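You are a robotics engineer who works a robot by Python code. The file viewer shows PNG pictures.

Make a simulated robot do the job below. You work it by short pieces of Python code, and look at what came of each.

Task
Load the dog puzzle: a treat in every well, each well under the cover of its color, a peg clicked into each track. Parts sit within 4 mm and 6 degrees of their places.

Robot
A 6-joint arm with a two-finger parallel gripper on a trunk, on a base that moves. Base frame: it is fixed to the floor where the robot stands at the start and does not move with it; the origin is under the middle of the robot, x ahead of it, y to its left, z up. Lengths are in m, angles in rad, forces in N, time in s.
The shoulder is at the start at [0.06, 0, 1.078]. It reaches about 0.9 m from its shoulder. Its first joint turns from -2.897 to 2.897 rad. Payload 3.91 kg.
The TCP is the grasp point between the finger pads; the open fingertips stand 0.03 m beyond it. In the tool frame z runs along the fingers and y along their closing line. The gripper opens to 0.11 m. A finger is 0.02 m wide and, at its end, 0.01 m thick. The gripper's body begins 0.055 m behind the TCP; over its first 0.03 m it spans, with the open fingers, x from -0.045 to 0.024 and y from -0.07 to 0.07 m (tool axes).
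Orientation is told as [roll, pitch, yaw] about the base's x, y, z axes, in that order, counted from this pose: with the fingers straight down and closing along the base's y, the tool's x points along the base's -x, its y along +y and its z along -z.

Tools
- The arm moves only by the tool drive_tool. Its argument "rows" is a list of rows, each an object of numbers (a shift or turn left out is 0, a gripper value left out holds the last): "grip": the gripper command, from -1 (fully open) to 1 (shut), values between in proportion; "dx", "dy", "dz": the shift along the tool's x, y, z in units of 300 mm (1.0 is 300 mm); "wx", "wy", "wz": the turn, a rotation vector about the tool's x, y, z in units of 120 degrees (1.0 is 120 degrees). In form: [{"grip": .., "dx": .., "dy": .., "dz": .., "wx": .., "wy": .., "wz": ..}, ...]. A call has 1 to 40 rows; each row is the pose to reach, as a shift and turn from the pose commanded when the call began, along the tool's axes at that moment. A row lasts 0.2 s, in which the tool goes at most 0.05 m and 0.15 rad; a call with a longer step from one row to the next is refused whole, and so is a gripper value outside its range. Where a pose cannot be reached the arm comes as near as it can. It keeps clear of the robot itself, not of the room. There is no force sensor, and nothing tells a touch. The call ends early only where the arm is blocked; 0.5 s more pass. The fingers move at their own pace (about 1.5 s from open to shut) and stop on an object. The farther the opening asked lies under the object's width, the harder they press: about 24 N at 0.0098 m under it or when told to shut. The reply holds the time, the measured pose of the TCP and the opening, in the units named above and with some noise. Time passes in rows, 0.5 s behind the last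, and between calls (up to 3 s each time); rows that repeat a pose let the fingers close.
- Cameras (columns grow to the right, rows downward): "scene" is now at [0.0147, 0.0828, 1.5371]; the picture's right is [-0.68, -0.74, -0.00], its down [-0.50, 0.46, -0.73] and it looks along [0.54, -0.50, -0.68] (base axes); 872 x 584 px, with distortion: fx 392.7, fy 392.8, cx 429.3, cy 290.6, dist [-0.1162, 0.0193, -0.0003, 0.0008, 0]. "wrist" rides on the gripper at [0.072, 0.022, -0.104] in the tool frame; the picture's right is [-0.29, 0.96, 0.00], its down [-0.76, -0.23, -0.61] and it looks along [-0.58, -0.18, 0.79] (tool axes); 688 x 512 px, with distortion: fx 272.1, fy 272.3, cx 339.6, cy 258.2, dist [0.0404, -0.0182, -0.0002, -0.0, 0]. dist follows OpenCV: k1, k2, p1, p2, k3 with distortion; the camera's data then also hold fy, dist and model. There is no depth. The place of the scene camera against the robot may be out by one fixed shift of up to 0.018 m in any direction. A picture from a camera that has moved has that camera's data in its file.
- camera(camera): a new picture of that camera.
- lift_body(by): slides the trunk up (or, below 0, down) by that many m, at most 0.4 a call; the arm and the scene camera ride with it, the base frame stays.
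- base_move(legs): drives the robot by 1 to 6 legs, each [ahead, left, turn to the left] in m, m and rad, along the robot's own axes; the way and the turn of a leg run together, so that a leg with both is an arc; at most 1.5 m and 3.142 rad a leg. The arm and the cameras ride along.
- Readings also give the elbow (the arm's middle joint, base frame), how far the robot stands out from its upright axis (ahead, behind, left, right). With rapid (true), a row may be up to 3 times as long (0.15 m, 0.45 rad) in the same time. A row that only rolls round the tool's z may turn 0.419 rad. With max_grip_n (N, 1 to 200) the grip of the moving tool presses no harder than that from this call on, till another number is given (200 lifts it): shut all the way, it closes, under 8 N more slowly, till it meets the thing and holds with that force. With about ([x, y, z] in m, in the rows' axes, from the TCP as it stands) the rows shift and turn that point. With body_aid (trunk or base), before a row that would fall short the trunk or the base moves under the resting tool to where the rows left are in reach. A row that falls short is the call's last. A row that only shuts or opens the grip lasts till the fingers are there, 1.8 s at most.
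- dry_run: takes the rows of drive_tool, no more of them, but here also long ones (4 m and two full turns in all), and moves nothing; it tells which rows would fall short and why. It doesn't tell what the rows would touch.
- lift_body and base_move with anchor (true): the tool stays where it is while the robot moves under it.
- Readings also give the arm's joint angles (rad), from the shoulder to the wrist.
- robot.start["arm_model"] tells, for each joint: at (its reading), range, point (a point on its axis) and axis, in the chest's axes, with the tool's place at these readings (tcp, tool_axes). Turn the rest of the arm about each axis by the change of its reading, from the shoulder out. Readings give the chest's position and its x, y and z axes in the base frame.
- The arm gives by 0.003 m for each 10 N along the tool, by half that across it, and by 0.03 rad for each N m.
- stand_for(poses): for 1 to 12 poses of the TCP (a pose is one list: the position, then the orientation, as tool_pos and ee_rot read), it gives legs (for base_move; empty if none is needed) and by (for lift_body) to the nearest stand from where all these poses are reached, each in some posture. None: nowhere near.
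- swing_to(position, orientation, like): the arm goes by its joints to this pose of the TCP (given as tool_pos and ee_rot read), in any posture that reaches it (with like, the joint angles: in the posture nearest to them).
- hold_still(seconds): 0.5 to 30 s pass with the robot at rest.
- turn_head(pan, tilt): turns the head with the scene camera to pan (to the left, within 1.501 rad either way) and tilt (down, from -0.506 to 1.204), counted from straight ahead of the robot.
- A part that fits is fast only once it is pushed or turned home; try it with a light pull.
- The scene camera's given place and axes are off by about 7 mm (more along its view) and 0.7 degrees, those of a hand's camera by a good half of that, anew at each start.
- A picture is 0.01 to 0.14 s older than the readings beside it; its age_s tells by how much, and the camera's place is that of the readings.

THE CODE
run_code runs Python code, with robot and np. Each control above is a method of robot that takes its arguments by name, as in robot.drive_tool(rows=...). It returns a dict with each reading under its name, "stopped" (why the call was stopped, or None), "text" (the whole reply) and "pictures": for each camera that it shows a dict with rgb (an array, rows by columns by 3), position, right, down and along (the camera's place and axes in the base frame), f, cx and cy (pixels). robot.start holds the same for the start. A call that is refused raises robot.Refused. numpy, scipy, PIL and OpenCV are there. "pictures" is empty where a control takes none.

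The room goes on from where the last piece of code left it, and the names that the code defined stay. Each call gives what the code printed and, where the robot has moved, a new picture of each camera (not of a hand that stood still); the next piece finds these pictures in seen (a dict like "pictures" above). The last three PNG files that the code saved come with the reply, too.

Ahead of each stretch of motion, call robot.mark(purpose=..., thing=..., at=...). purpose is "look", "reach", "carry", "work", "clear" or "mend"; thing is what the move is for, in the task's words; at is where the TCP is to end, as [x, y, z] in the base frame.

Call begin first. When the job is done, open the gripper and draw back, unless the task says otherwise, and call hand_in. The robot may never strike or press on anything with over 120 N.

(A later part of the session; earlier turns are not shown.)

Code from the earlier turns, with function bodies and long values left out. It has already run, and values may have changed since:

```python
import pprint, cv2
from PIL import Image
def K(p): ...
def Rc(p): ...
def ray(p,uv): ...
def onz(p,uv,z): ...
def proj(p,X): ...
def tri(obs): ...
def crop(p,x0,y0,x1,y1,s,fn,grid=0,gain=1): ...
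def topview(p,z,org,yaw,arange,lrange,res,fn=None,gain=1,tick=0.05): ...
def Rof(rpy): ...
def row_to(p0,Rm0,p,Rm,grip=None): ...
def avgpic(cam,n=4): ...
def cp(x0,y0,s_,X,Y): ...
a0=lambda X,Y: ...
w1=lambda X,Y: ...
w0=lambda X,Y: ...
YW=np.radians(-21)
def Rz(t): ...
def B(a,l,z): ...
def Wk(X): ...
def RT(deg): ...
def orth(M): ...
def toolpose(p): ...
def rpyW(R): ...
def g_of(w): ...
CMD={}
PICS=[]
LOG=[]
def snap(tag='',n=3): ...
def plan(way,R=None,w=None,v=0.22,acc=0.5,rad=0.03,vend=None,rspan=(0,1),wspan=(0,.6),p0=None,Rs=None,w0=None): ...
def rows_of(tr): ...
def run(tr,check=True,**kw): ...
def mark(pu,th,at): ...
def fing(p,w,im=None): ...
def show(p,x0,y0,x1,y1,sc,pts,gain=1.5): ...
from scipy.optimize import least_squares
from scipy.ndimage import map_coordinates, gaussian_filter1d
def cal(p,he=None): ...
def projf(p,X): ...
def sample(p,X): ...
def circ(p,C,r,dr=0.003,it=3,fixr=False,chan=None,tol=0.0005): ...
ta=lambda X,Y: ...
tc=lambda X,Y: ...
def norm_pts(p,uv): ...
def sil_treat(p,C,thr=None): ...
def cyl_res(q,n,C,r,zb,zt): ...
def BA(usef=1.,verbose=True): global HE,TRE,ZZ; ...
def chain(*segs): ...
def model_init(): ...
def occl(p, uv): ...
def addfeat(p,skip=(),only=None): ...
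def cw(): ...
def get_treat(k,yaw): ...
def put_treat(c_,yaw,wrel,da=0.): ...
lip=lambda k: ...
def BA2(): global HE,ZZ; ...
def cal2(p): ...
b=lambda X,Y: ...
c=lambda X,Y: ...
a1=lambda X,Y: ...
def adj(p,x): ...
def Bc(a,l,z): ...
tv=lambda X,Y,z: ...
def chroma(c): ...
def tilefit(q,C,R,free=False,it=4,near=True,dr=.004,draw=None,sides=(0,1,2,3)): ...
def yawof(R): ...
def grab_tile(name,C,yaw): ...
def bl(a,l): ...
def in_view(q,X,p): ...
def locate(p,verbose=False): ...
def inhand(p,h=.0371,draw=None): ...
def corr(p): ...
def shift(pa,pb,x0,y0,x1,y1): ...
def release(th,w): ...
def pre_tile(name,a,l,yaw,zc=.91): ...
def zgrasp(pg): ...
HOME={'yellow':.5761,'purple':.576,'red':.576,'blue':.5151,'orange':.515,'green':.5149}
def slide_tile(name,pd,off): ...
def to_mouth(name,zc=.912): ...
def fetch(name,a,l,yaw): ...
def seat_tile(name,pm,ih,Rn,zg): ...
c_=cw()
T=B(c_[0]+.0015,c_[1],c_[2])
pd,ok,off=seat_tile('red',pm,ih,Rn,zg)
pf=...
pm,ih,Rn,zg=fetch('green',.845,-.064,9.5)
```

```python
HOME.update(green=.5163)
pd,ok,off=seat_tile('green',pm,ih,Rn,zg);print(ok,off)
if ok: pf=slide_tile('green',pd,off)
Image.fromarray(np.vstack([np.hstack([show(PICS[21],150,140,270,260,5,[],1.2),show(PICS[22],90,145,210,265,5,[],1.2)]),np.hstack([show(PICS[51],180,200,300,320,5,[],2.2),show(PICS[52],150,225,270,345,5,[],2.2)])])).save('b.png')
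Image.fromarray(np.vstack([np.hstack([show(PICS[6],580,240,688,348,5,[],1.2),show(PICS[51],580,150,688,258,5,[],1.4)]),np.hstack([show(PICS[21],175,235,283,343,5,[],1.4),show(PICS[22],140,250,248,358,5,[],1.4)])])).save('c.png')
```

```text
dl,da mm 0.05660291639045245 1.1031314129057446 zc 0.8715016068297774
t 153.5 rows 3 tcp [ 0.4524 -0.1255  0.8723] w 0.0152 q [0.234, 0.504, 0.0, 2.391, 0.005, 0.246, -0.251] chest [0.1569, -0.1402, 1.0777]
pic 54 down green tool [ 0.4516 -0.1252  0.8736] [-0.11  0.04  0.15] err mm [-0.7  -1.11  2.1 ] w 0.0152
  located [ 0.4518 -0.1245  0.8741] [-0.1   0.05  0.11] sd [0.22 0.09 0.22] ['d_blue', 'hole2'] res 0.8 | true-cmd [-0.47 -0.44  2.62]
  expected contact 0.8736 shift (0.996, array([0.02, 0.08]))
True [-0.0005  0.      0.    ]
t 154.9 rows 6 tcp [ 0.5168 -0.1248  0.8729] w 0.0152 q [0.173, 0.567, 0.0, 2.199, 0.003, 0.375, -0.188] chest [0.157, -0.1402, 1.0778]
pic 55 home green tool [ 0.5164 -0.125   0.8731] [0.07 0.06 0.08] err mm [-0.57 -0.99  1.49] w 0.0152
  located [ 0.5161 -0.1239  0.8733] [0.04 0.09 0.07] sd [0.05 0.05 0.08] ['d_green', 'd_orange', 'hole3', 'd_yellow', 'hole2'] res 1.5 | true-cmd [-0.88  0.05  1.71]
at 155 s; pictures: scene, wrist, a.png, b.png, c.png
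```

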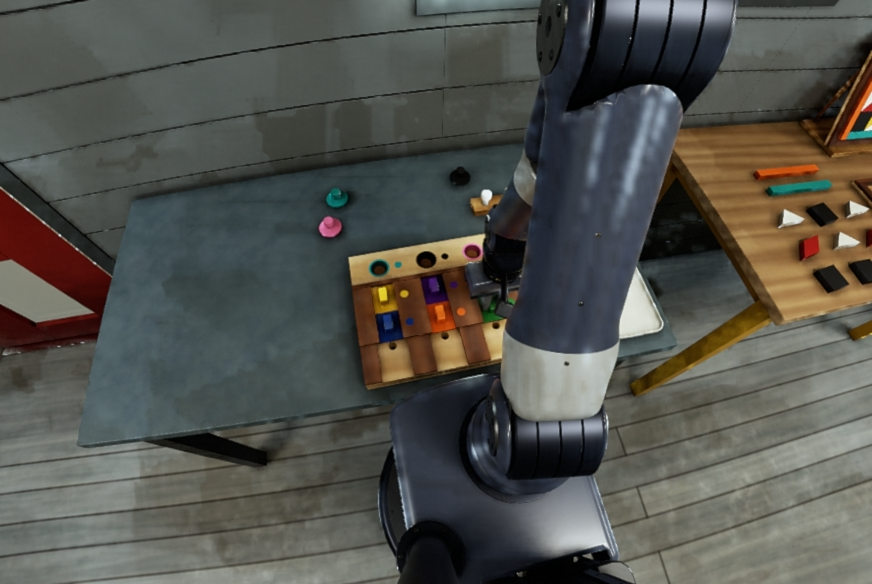

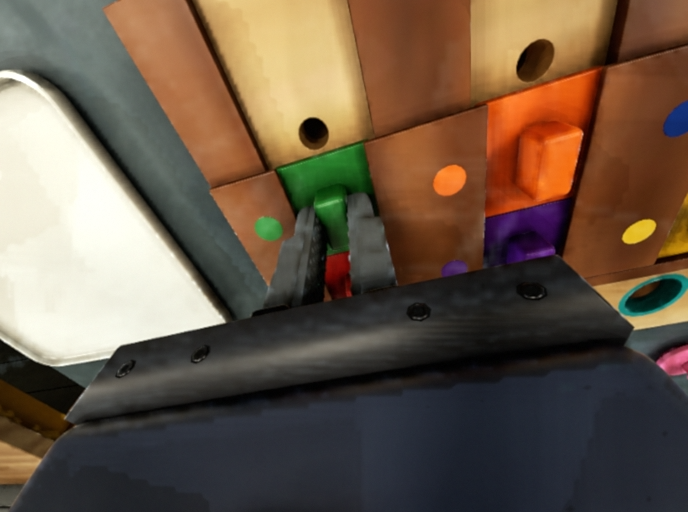

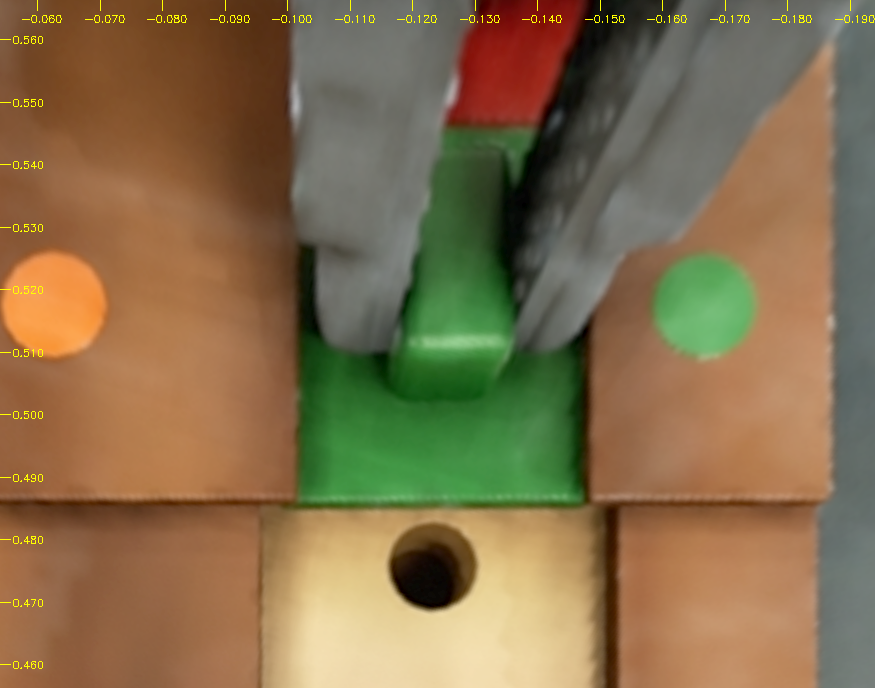

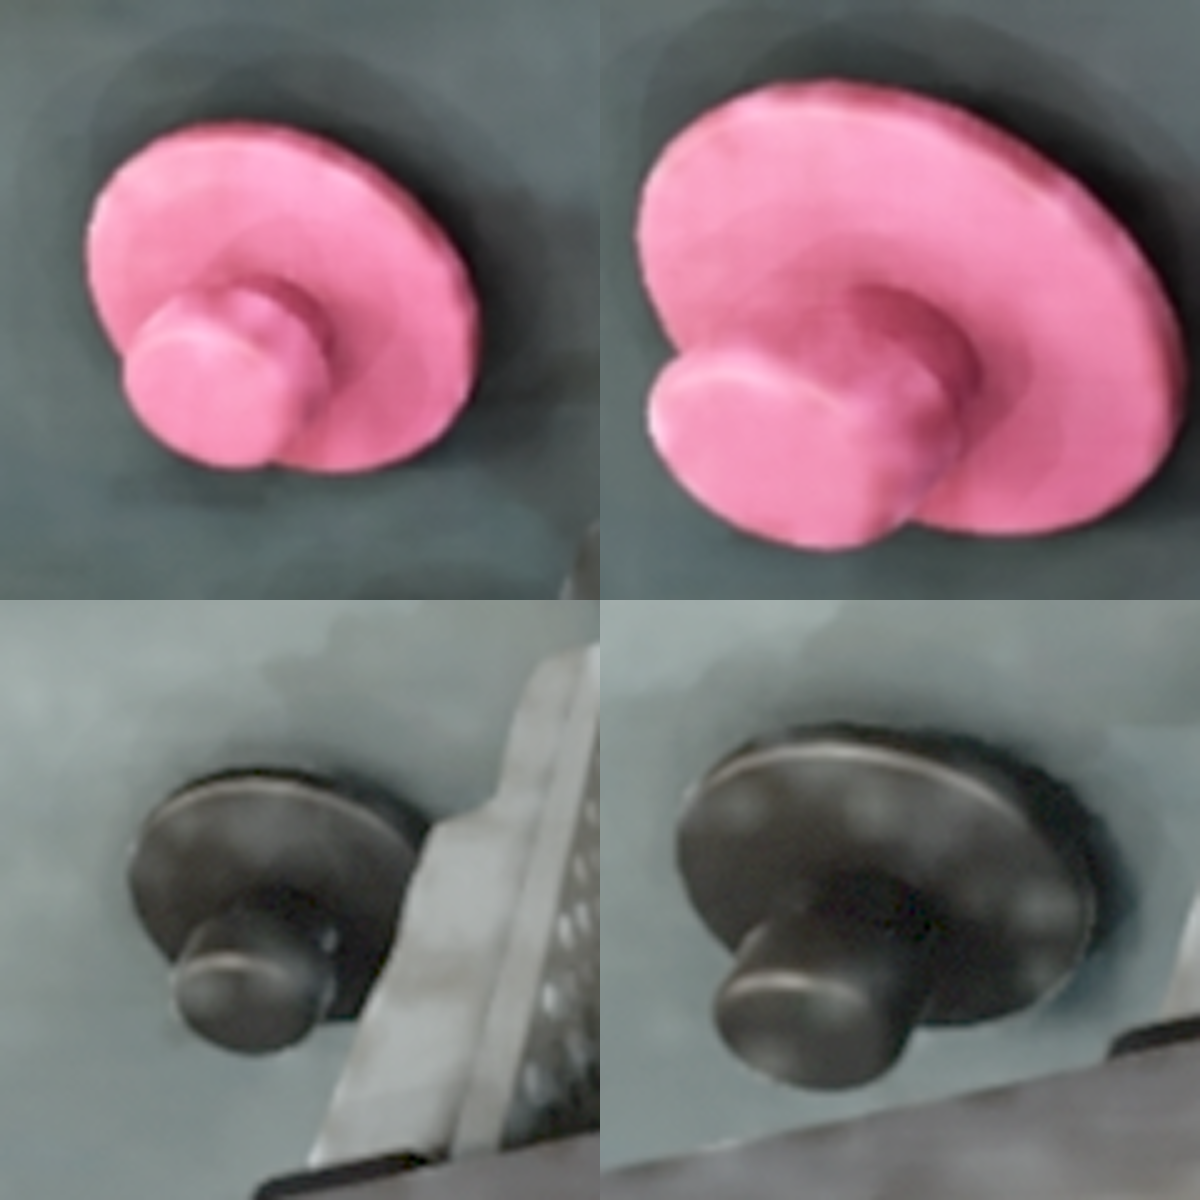

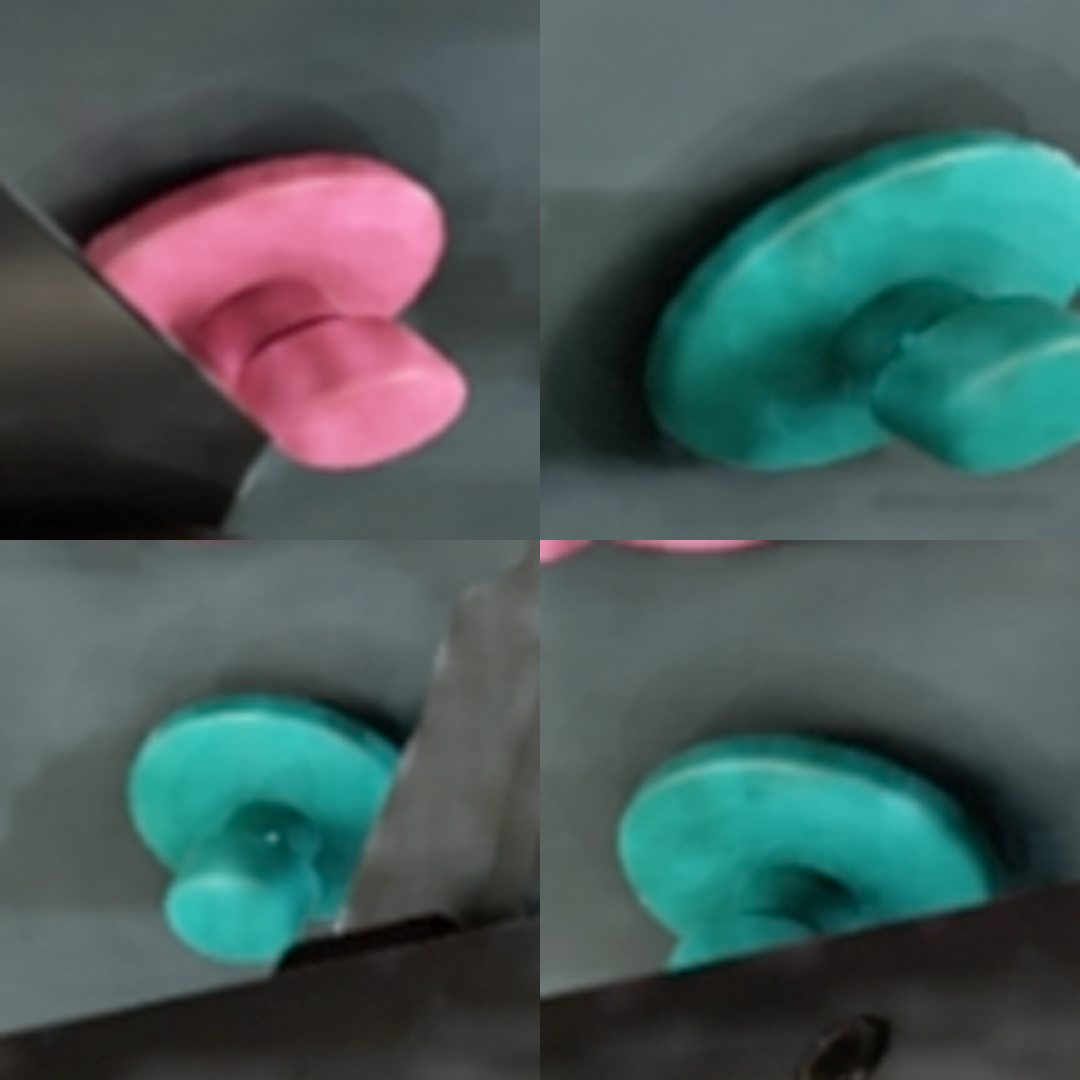

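```python
from skimage import measure as _m
```

```text
Traceback (most recent call last):
  File "code56", line 2, in <module>
    from skimage import measure as _m
ModuleNotFoundError: No module named 'skimage'
at 155 s; pictures: none, as the robot has not moved
```

```python
def outline(p,kind,C,rad=.045):
    q=cal2(p);uv=projf(q,C);sc=4
    d=np.linalg.norm(C-q['position']);h=int(rad/d*272*1.5)+10
    x0,y0=max(0,int(uv[0])-h),max(0,int(uv[1])-h);x1,y1=min(688,int(uv[0])+h),min(512,int(uv[1])+h)
    im=cv2.resize(p['rgb'][y0:y1,x0:x1].astype('f4'),None,fx=sc,fy=sc,interpolation=cv2.INTER_CUBIC)
    if kind=='pink': m=im[...,0]-im[...,1]>40
    elif kind=='teal': m=im[...,1]-im[...,0]>45
    elif kind=='black': m=im.mean(2)<52
    elif kind=='white': m=(im[...,2]>135)&(im[...,0]>140)
    n,lab=cv2.connectedComponents(m.astype(np.uint8));k=np.bincount(lab[max(0,int((uv[1]-y0)*sc)-30):int((uv[1]-y0)*sc)+30,max(0,int((uv[0]-x0)*sc)-30):int((uv[0]-x0)*sc)+30].ravel(),minlength=2)[1:].argmax()+1
    c=max(cv2.findContours((lab==k).astype(np.uint8),cv2.RETR_EXTERNAL,cv2.CHAIN_APPROX_NONE)[0],key=len)[::8,0].astype(float)
    c=(c+.5)/sc-.5+[x0,y0]
    X=np.array([onz(q,u,C[2]) for u in c]);ok=in_view(q,X,dict(p,tp=p.get('tp2',p['tp']),tR=p.get('tR2',p['tR'])))
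    return c[ok]
CAP={'pink':B(.798,.169,.82),'teal':B(.882,.148,.82),'black':B(.887,-.156,.82)}
CO=[]
for k,i in [('pink',6),('pink',21),('pink',22),('teal',21),('teal',22),('teal',51),('black',51),('black',52)]:
    uv=outline(PICS[i],k,CAP[k]);CO.append((k,PICS[i],uv,norm_pts(PICS[i],uv)))
def capres(q,n,C,sh): return np.minimum(cyl_res(q,n,C,sh[0],sh[1],sh[2]),np.minimum(cyl_res(q,n,C,sh[3],sh[4],sh[5]),cyl_res(q,n,C,.008,sh[2],sh[4])))
def f(x):
    P=dict(zip(CAP,x[6:12].reshape(3,2)));dp=x[12:].reshape(-1,3);r=[]
    for (k,p,uv,n),d in zip(CO,dp):
        q=cal2(p);q['position']=q['position']+d;r.append(capres(q,n,P[k],x[:6])/(.0005 if k!='black' else .0015))
    return np.concatenate(r+[dp.ravel()/.0004])
so=least_squares(f,np.r_[.026,.808,.812,.010,.824,.836,np.concatenate([CAP[k][:2] for k in CAP]),np.zeros(3*len(CO))],loss='cauchy',x_scale=.001)
SH=so.x[:6];print('disc r,zb,zt',SH[:3],'head r,zb,zt',SH[3:],np.median(np.abs(so.fun)))
for k,v in zip(CAP,so.x[6:12].reshape(3,2)): CAP[k][:2]=v;print(k,Wk(CAP[k]))
def ring(C,r,z,n=40): th=np.linspace(0,2*np.pi,n,endpoint=False);return np.c_[C[0]+r*np.cos(th),C[1]+r*np.sin(th),z+0*th]
ims=[]
for k,p,uv,n in CO:
    q=cal2(p);c0=projf(q,CAP[k]).astype(int);x0=int(np.clip(c0[0]-60,0,568));y0=c0[1]-60
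    ims.append(show(p,x0,y0,x0+120,y0+120,3,projf(q,np.vstack([ring(CAP[k],SH[0],SH[1]),ring(CAP[k],SH[0],SH[2]),ring(CAP[k],SH[3],SH[5],20)])),1.5))
Image.fromarray(np.vstack([np.hstack(ims[:4]),np.hstack(ims[4:])])).save('a.png')
```

```text
disc r,zb,zt [0.025  0.8113 0.8159] head r,zb,zt [0.0103 0.8144 0.8387] 0.3105180576866827
pink [0.7974 0.1739 0.82  ]
teal [0.8829 0.1462 0.82  ]
black [ 0.8664 -0.1269  0.82  ]
at 155 s; pictures: a.png
```

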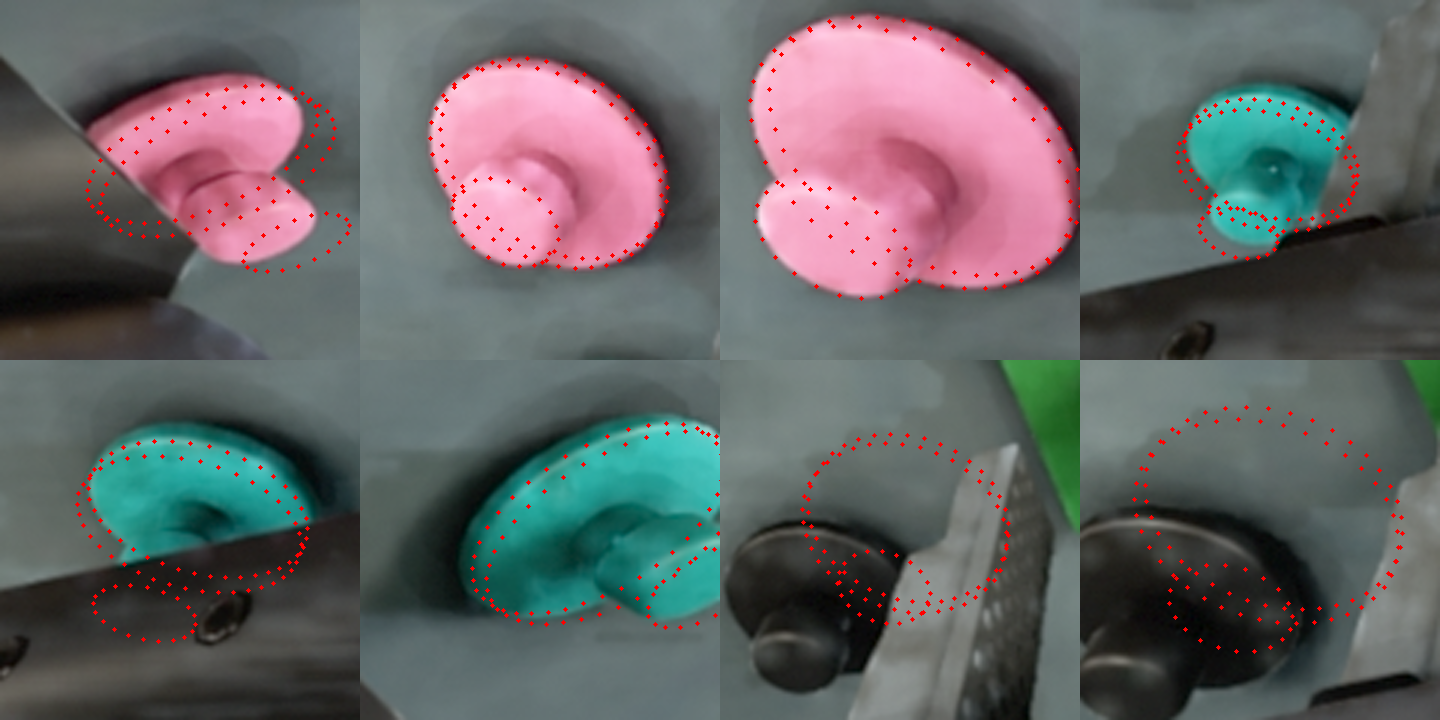

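```python
CO=[c for c in CO if c[0]!='black'];CAP['black']=B(.887,-.156,.82)
CAP['pink']=B(.799,.169,.82)
x0=np.r_[.026,.806,.810,.010,.822,.833,np.concatenate([CAP[k][:2] for k in CAP]),np.zeros(3*len(CO))]
so=least_squares(f,x0,loss='soft_l1',x_scale=.001)
SH=so.x[:6];print('disc r,zb,zt',SH[:3],'head r,zb,zt',SH[3:],np.median(np.abs(so.fun)),so.x[12:]*1e3,[len(c[2]) for c in CO])
for k,v in zip(CAP,so.x[6:12].reshape(3,2)): CAP[k][:2]=v;print(k,Wk(CAP[k]))
ims=[]
for k,p,uv in [c[:3] for c in CO]+[('black',PICS[51],[]),('black',PICS[52],[])]:
    q=cal2(p);c0=projf(q,CAP[k]).astype(int);x0=int(np.clip(c0[0]-60,0,568));y0=c0[1]-60
    ims.append(show(p,x0,y0,x0+120,y0+120,3,projf(q,np.vstack([ring(CAP[k],SH[0],SH[1]),ring(CAP[k],SH[0],SH[2]),ring(CAP[k],SH[3],SH[5],20)])),1.5))
Image.fromarray(np.vstack([np.hstack(ims[:4]),np.hstack(ims[4:])])).save('a.png')
```

```text
disc r,zb,zt [0.0253 0.808  0.8127] head r,zb,zt [0.0104 0.8057 0.836 ] 0.41871717471739234 [ 3.1082  1.9512 -0.0925 -0.311  -0.3391 -1.2035 -0.1633 -0.1412 -0.9862  0.3422 -0.2027  1.0557  0.024   0.4384  0.2082 -0.4033 -0.1197  0.3967] [70, 110, 154, 34, 57, 95]
pink [0.798  0.1722 0.82  ]
teal [0.8825 0.1478 0.82  ]
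black [ 0.887 -0.156  0.82 ]
at 155 s; pictures: a.png
```

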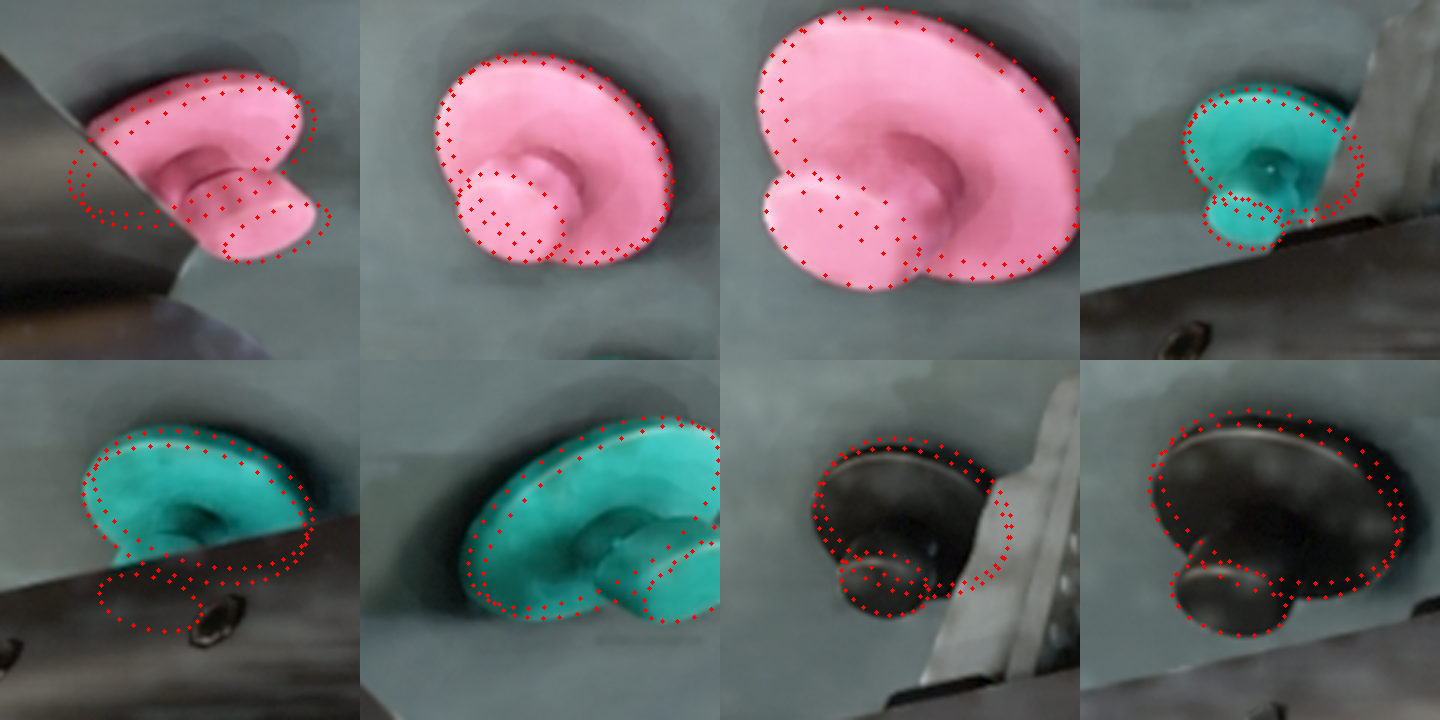

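```python
BIAS=np.array([-0.0003,0.0,0.0018])
CAP['black']=B(.888,-.156,.82);CAP['pink']=B(.798,.171,.82)
def grab_cap(name,zc=.905):
    t=Wk(CAP[name]);c_=cw();T=Bc(t[0],t[1],.850)
    mark('reach',name+' cover',T)
    o=run(chain(dict(way=[B(c_[0],c_[1],zc),Bc(t[0],t[1],zc),T],R=RT(0),w=.033,rad=.03,vend=.2,wspan=(.2,.6)),0.011))
    p=snap('grip '+name);assert .017<p['width']<.023
    return p
release('green cover',0.033)
pg=grab_cap('black');zg=np.mean([pg['tp'][2],LOG[-1]['tool_pos'][2],pg['cmd'][0][2]+.0018]);print(zg)
crop(pg,255,130,415,280,6,'a.png',20,gain=2.2)
```

```text
t 155.7 rows 1 tcp [ 0.5174 -0.125   0.872 ] w 0.033 q [0.176, 0.571, 0.0, 2.197, 0.002, 0.374, -0.19] chest [0.1571, -0.1402, 1.0777]
t 160.4 rows 15 tcp [ 0.8882 -0.156   0.8483] w 0.0201 q [0.115, 1.274, 0.0, 0.695, 0.0, 1.175, -0.127] chest [0.1565, -0.1398, 1.0786]
pic 56 grip black tool [ 0.8876 -0.1562  0.8502] [-0.04  0.21  0.18] err mm [-0.67 -0.19  1.95] w 0.0201
0.8494842574106176
at 160 s; pictures: scene, wrist, a.png
```

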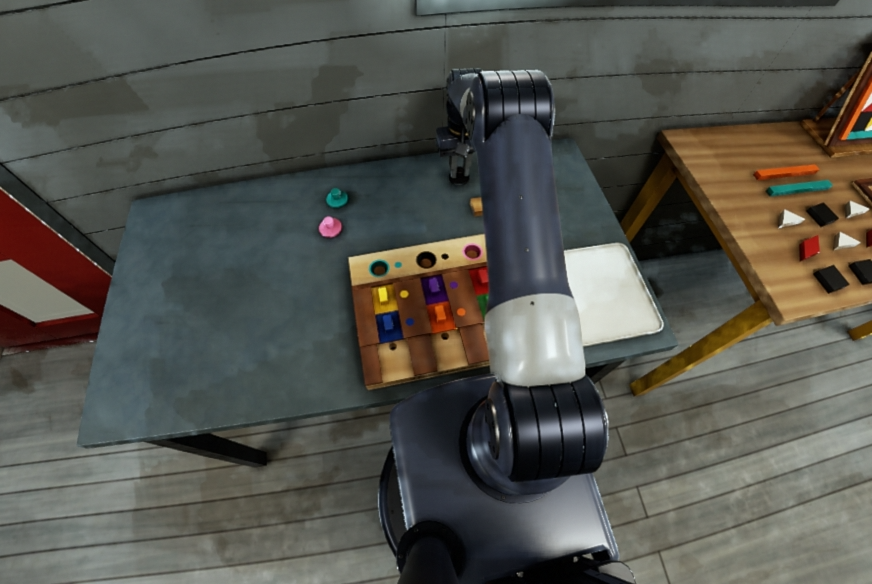

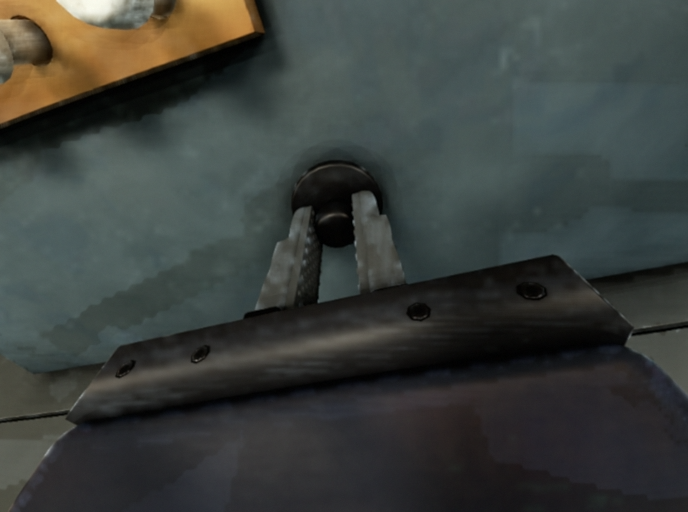

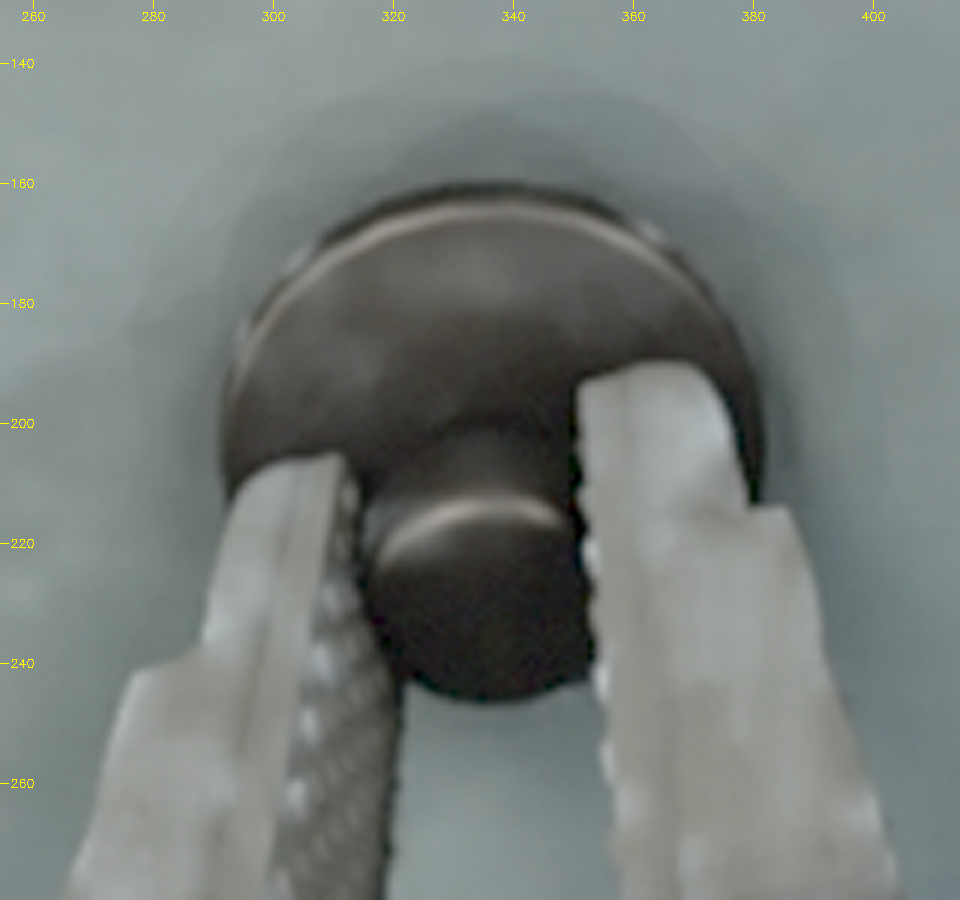

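```python
WELL={'teal':(.6526,.076),'black':(.6526,-.0241),'pink':(.6526,-.1243)}
def cap_hover(name,zc=.908):
    c_=cw();a,l=WELL[name]
    mark('carry',name+' cover to its well',Bc(a,l,.872))
    run(plan([B(c_[0],c_[1],zc),Bc(a,l,zc),Bc(a,l,.885)],rad=.03,vend=.15))
    p=snap('hover '+name);locate(p);return p
def discfit(p,zg,draw='a.png',free=False):
    """outline of the held disc -> centre in hand"""
    q=cal2(p);tp,tR=p.get('tp2',p['tp']),p.get('tR2',p['tR'])
    zb,zt=tp[2]-(zg-.8075),tp[2]-(zg-.812);C=tp+tR@[0,0,zg-.810]
    th=np.linspace(0,2*np.pi,120,endpoint=False);U=np.c_[np.cos(th),np.sin(th),0*th];rr=np.arange(.0215,.031,.0001)
    ok=in_view(q,C+U*.027,dict(p,tp=tp,tR=tR))&in_view(q,C+U*.0245,dict(p,tp=tp,tR=tR))&(U@tR[:,0]>-.3)
    X=C+U[ok,None]*rr[None,:,None];S=sample(q,X);G=np.linalg.norm(gaussian_filter1d(S,3,axis=1,order=1),axis=2);G[:,:4]=0;G[:,-4:]=0
    k=G.argmax(1);w=np.maximum(G-.6*G.max(1)[:,None],0)*(np.abs(np.arange(len(rr))[None]-k[:,None])<10);re=(w*rr).sum(1)/w.sum(1)
    uv=projf(q,C+U[ok]*re[:,None]);n=norm_pts(p,uv)
    so=least_squares(lambda x:np.r_[cyl_res(q,n,x[:2],x[2],zb,zt),(x[2]-RD)*(.05 if free else 10)],[C[0],C[1],RD],loss='cauchy',f_scale=.0002,x_scale=.001)
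    Cn=np.r_[so.x[:2],C[2]];inl=np.abs(so.fun[:-1])<.0004
    print('  disc',Wk(Cn),'r',so.x[2].round(4),'in hand',(tR.T@(Cn-tp)*1e3).round(2),'inl',inl.sum(),len(inl))
    im=show(p,255,130,415,280,6,uv[inl],1.5)
    for u,v in projf(q,ring(Cn,SH[3],tp[2]-(zg-.835))): cv2.circle(im,(int((u-255+.5)*6),int((v-130+.5)*6)),2,(0,255,0),-1)
    Image.fromarray(im).save(draw);return Cn
RD=.0255
pm=cap_hover('black');Cn=discfit(pm,zg,free=True);Cn=discfit(pm,zg)
```

```text
t 163.4 rows 12 tcp [ 0.6533 -0.0233  0.8838] w 0.0201 q [-0.138, 0.716, 0.0, 1.758, 0.002, 0.67, 0.124] chest [0.1562, -0.1401, 1.0781]
pic 57 hover black tool [ 0.6526 -0.0238  0.8848] [-0.08  0.2   0.23] err mm [-0.27  0.27  1.58] w 0.0201
  located [ 0.6522 -0.0235  0.885 ] [-0.05  0.21  0.16] sd [0.06 0.06 0.08] ['d_red', 'd_pink', 'd_black', 'd_purple', 'd_teal'] res 2.0 | true-cmd [-0.7   0.55  1.8 ]
  disc [ 0.6518 -0.0235  0.8455] r 0.0254 in hand [ 0.29  0.09 39.49] inl 45 47
  disc [ 0.6518 -0.0235  0.8455] r 0.0255 in hand [ 0.22  0.09 39.49] inl 45 47
at 163 s; pictures: scene, wrist, a.png
```

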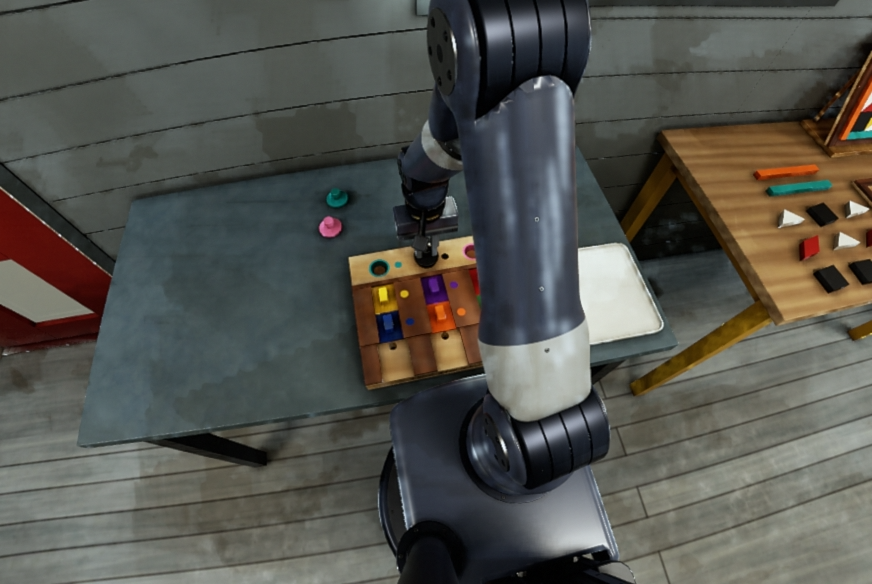

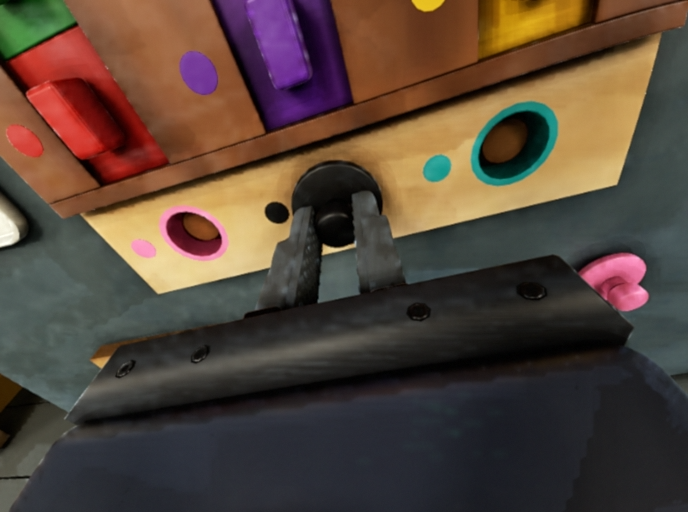

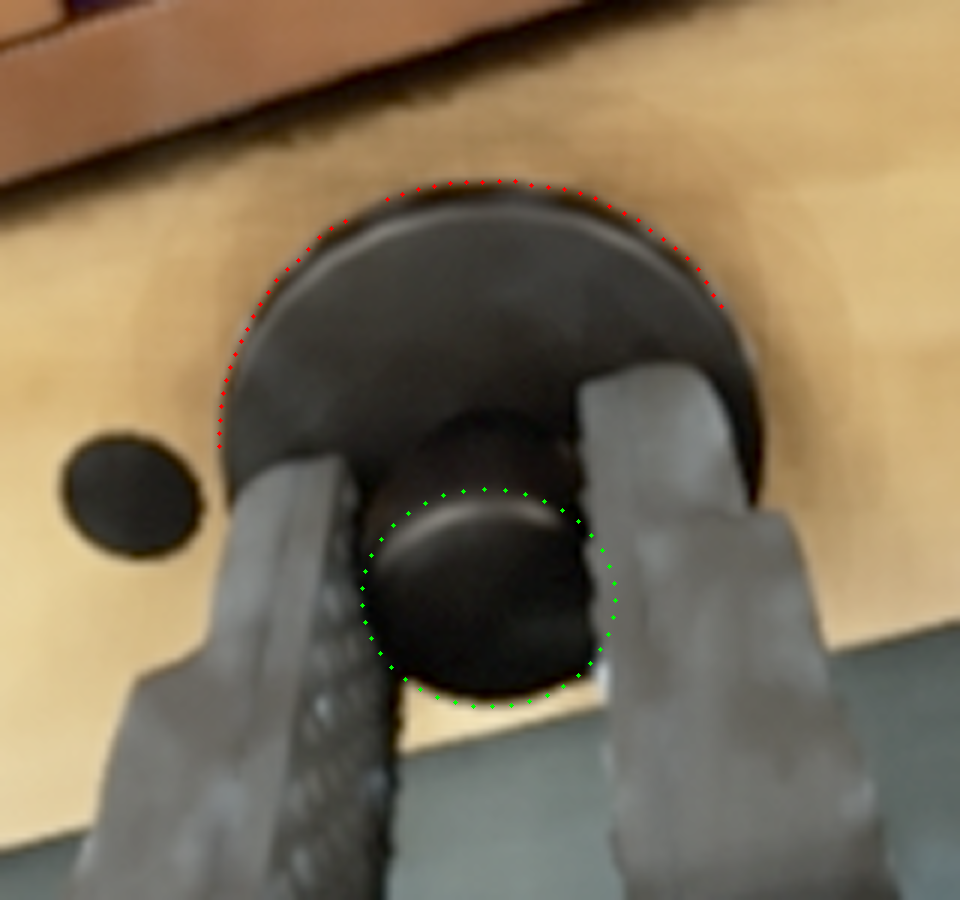

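```python
def cap_seat(name,pm,Cn,zg,dz=.0217):
    e=corr(pm);c_=cw();d=np.array(WELL[name])-Wk(Cn)[:2];d*=.9
    zc=zg+dz-.0018-.0012;a,l=c_[:2]+d;R,w=CMD['R'],CMD['w'];T=B(a,l,zc)
    mark('carry',name+' cover to its well',T)
    run([(B(a,l,c_[2]-.002),R,w),(B(a,l,c_[2]-.006),R,w),(B(a,l,zc+.004),R,w),(T,R,w)])
    p=snap('seat '+name);locate(p);print('  rise over grasp',(p['tp2'][2]-zg).round(4),'shift',shift(pm,p,315,180,352,240))
    Cn=discfit(p,zg);return p
ps=cap_seat('black',pm,Cn,zg)
```

```text
t 164.6 rows 4 tcp [ 0.6529 -0.0254  0.8707] w 0.0201 q [-0.136, 0.75, 0.0, 1.758, 0.002, 0.637, 0.122] chest [0.1559, -0.1401, 1.0782]
pic 58 seat black tool [ 0.6528 -0.0243  0.8709] [0.01 0.19 0.12] err mm [-0.81  0.38  2.67] w 0.0201
  located [ 0.6523 -0.0247  0.8718] [0.02 0.2  0.17] sd [0.05 0.05 0.08] ['d_pink', 'd_purple', 'd_teal'] res 0.4 | true-cmd [-1.3  -0.05  3.62]
  rise over grasp 0.0223 shift (0.994, array([0.01, 0.  ]))
  disc [ 0.6519 -0.0246  0.8323] r 0.0255 in hand [ 0.24  0.09 39.49] inl 47 47
at 165 s; pictures: scene, wrist, a.png
```

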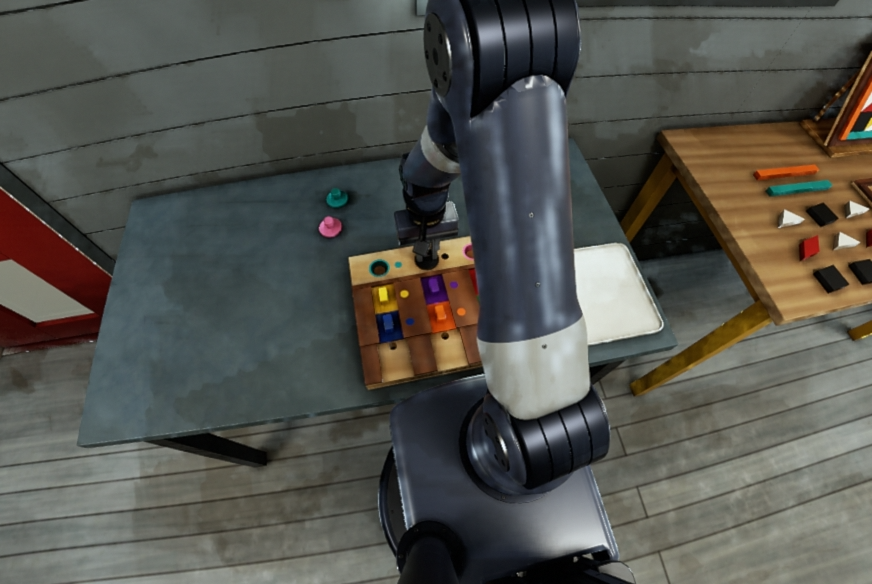

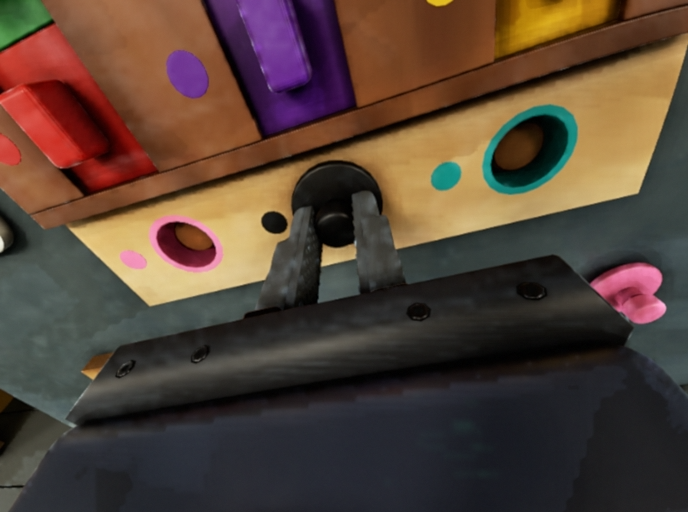

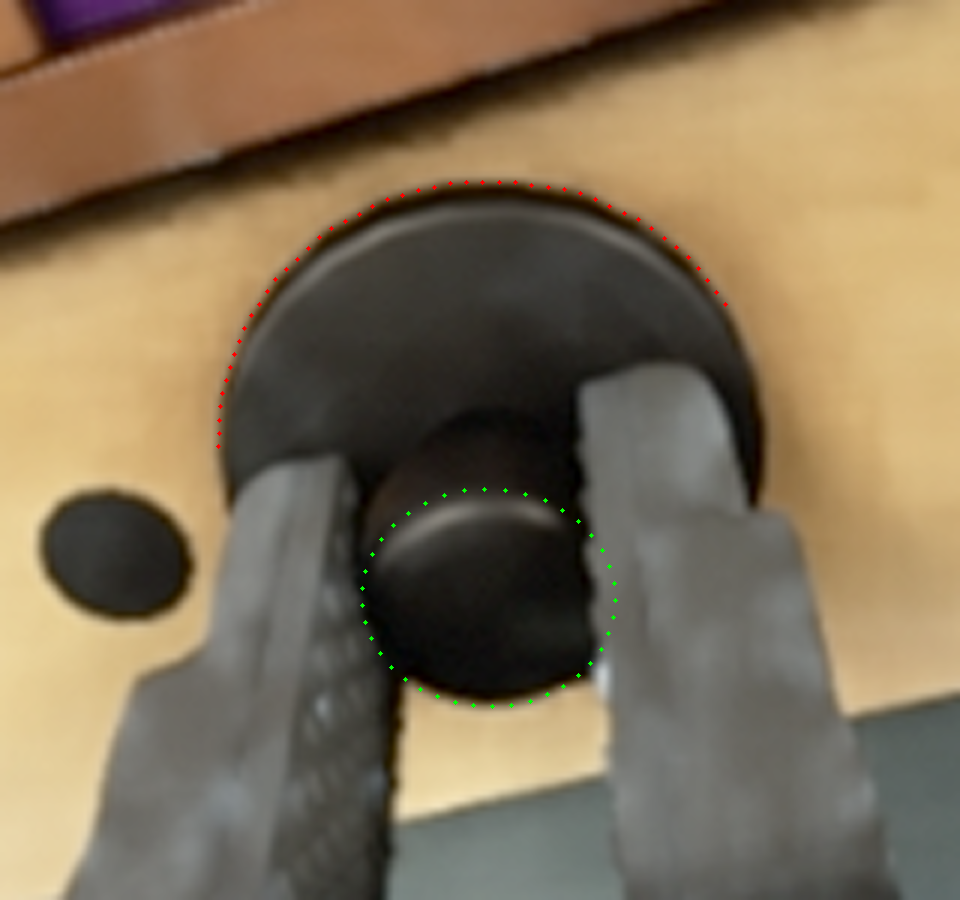

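```python
release('black cover',0.033)
pg=grab_cap('teal');zg=np.mean([pg['tp'][2],LOG[-1]['tool_pos'][2],pg['cmd'][0][2]+.0018]);print(zg)
discfit(pg,zg,draw='b.png')
pm=cap_hover('teal');Cn=discfit(pm,zg)
```

```text
t 165.4 rows 1 tcp [ 0.6536 -0.024   0.8701] w 0.0335 q [-0.136, 0.754, 0.0, 1.758, 0.002, 0.634, 0.124] chest [0.1562, -0.1402, 1.0781]
t 169.3 rows 13 tcp [0.8819 0.1487 0.8501] w 0.0205 q [-0.354, 1.37, 0.0, 0.49, -0.003, 1.278, 0.342] chest [0.157, -0.1398, 1.0779]
pic 59 grip teal tool [0.882  0.1478 0.8506] [-0.27 -0.03  0.11] err mm [-0.78 -0.    2.44] w 0.0205
0.8502482699086085
  disc [0.8844 0.1487 0.8104] r 0.0255 in hand [-2.37  1.05 40.24] inl 16 47
t 171.9 rows 11 tcp [0.6532 0.0738 0.885 ] w 0.0205 q [-0.368, 0.754, 0.0, 1.677, 0.0, 0.714, 0.356] chest [0.1565, -0.1398, 1.0779]
pic 60 hover teal tool [0.6526 0.0746 0.8857] [-0.08  0.06  0.16] err mm [-0.25 -1.44  2.45] w 0.0205
  located [0.6516 0.0739 0.8851] [-0.09  0.12  0.16] sd [0.09 0.1  0.18] ['d_pink', 'd_black', 'd_purple', 'd_teal', 'd_yellow'] res 2.2 | true-cmd [-1.26 -2.11  1.95]
  disc [0.6539 0.075  0.8449] r 0.0255 in hand [-2.3   1.2  40.24] inl 15 47
at 172 s; pictures: scene, wrist, b.png, a.png
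```

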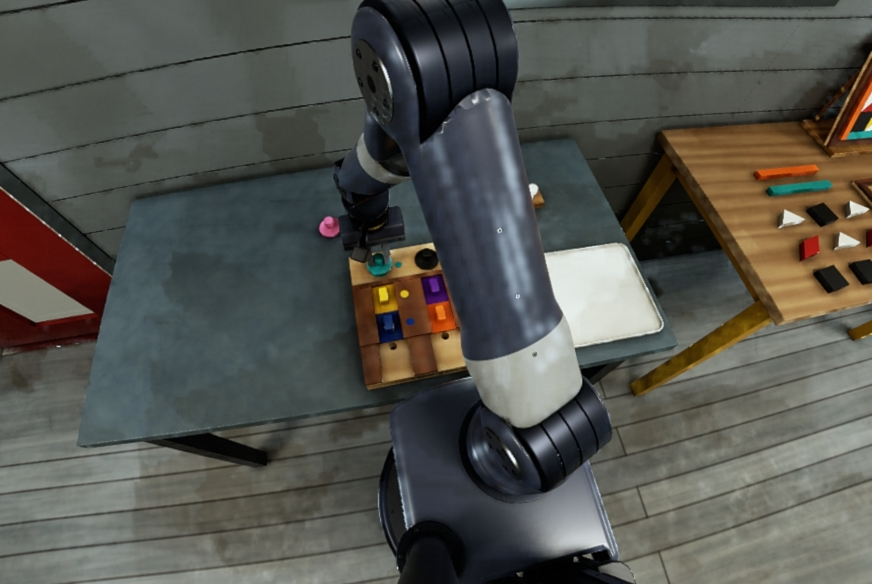

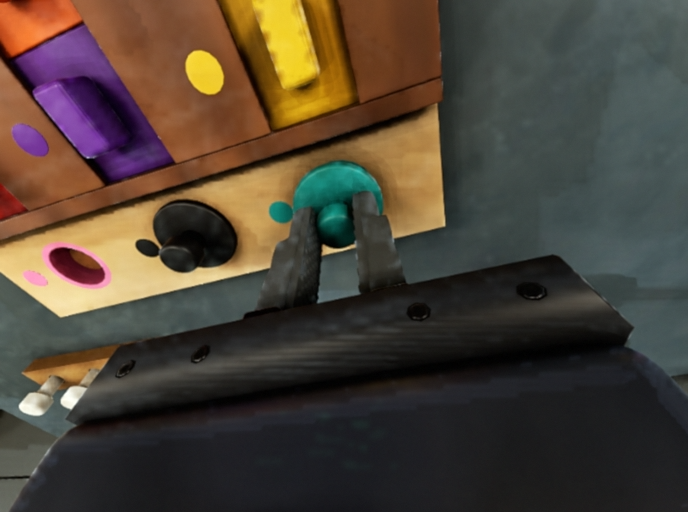

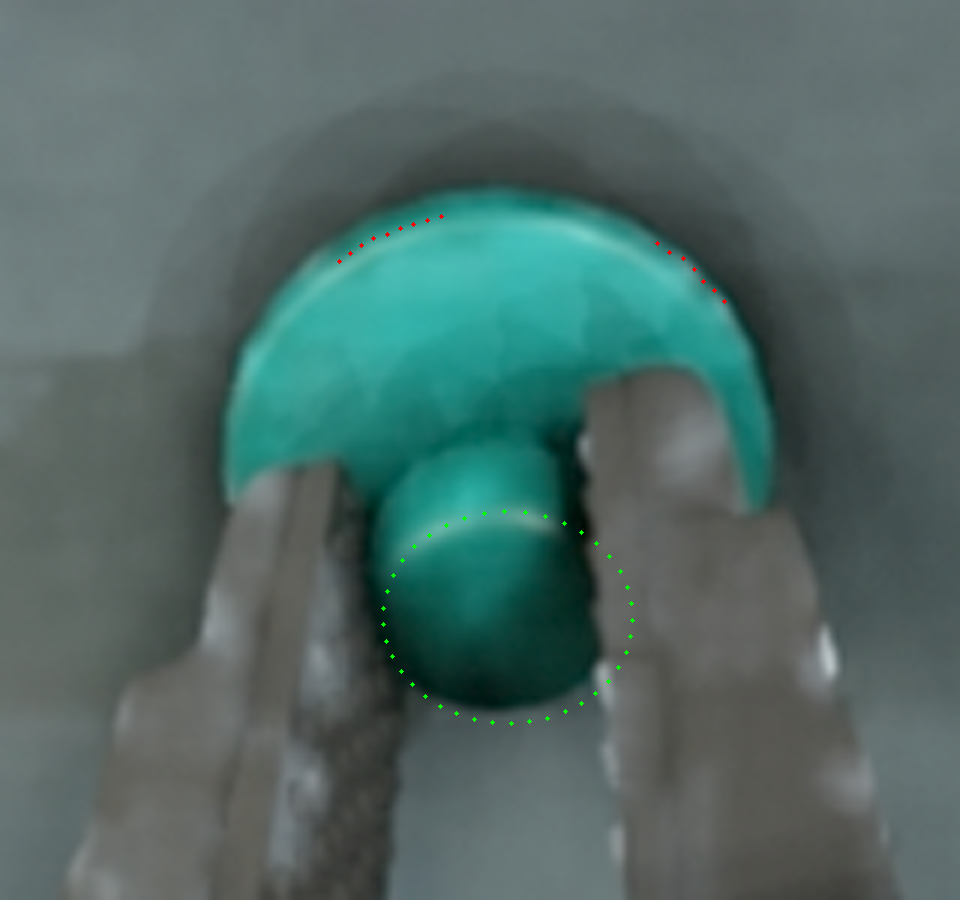

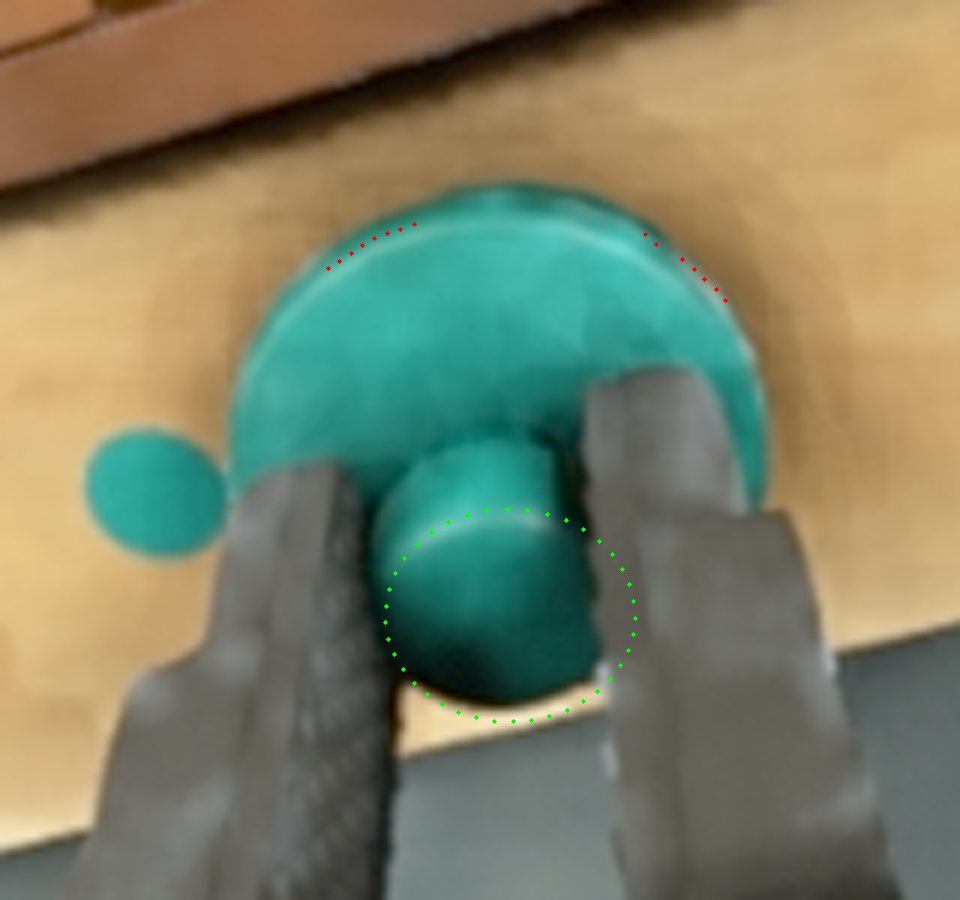

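```python
def discfit2(p,zg,chan,draw='a.png'):
    q=cal2(p);tp,tR=p.get('tp2',p['tp']),p.get('tR2',p['tR'])
    zb,zt=tp[2]-(zg-.8075),tp[2]-(zg-.812);C=tp+tR@[0,0,zg-.810]
    th=np.linspace(0,2*np.pi,120,endpoint=False);U=np.c_[np.cos(th),np.sin(th),0*th];rr=np.arange(.021,.032,.0001)
    ok=in_view(q,C+U*.027,dict(p,tp=tp,tR=tR))&in_view(q,C+U*.0245,dict(p,tp=tp,tR=tR))&(U@tR[:,0]>-.3)
    S=chroma(sample(q,C+U[ok,None]*rr[None,:,None]))@np.array(chan,float)
    mid=(S[:,:10].mean(1)+S[:,-10:].mean(1))/2;re=rr[np.argmax(S<mid[:,None],1)]
    uv=projf(q,C+U[ok]*re[:,None]);n=norm_pts(p,uv)
    so=least_squares(lambda x:np.r_[cyl_res(q,n,x[:2],x[2],zb,zt),(x[2]-RD)*.5],[C[0],C[1],RD],loss='soft_l1',f_scale=.0002,x_scale=.001)
    Cn=np.r_[so.x[:2],C[2]];inl=np.abs(so.fun[:-1])<.0004;ih=tR.T@(Cn-tp)
    print('  disc',Wk(Cn),'r',so.x[2].round(4),'in hand',(ih*1e3).round(2),'inl',inl.sum(),len(inl))
    im=show(p,255,130,415,280,6,uv[inl],1.5)
    for u,v in projf(q,ring(Cn,SH[3],tp[2]-(zg-.835))): cv2.circle(im,(int((u-255+.5)*6),int((v-130+.5)*6)),2,(0,255,0),-1)
    Image.fromarray(im).save(draw);return ih
ih=discfit2(pg,zg,(-1,1,0));ih2=discfit2(pm,zg,(-1,1,0),'b.png')
print(Wk(pm['tp2']+pm['tR2']@ih))
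```

```text
disc [0.8836 0.1479 0.8104] r 0.0265 in hand [-1.54  0.34 40.25] inl 43 47
  disc [0.6524 0.0745 0.8449] r 0.0255 in hand [-0.84  0.69 40.25] inl 34 47
[0.6531 0.0742 0.8449]
at 172 s; pictures: a.png, b.png
```

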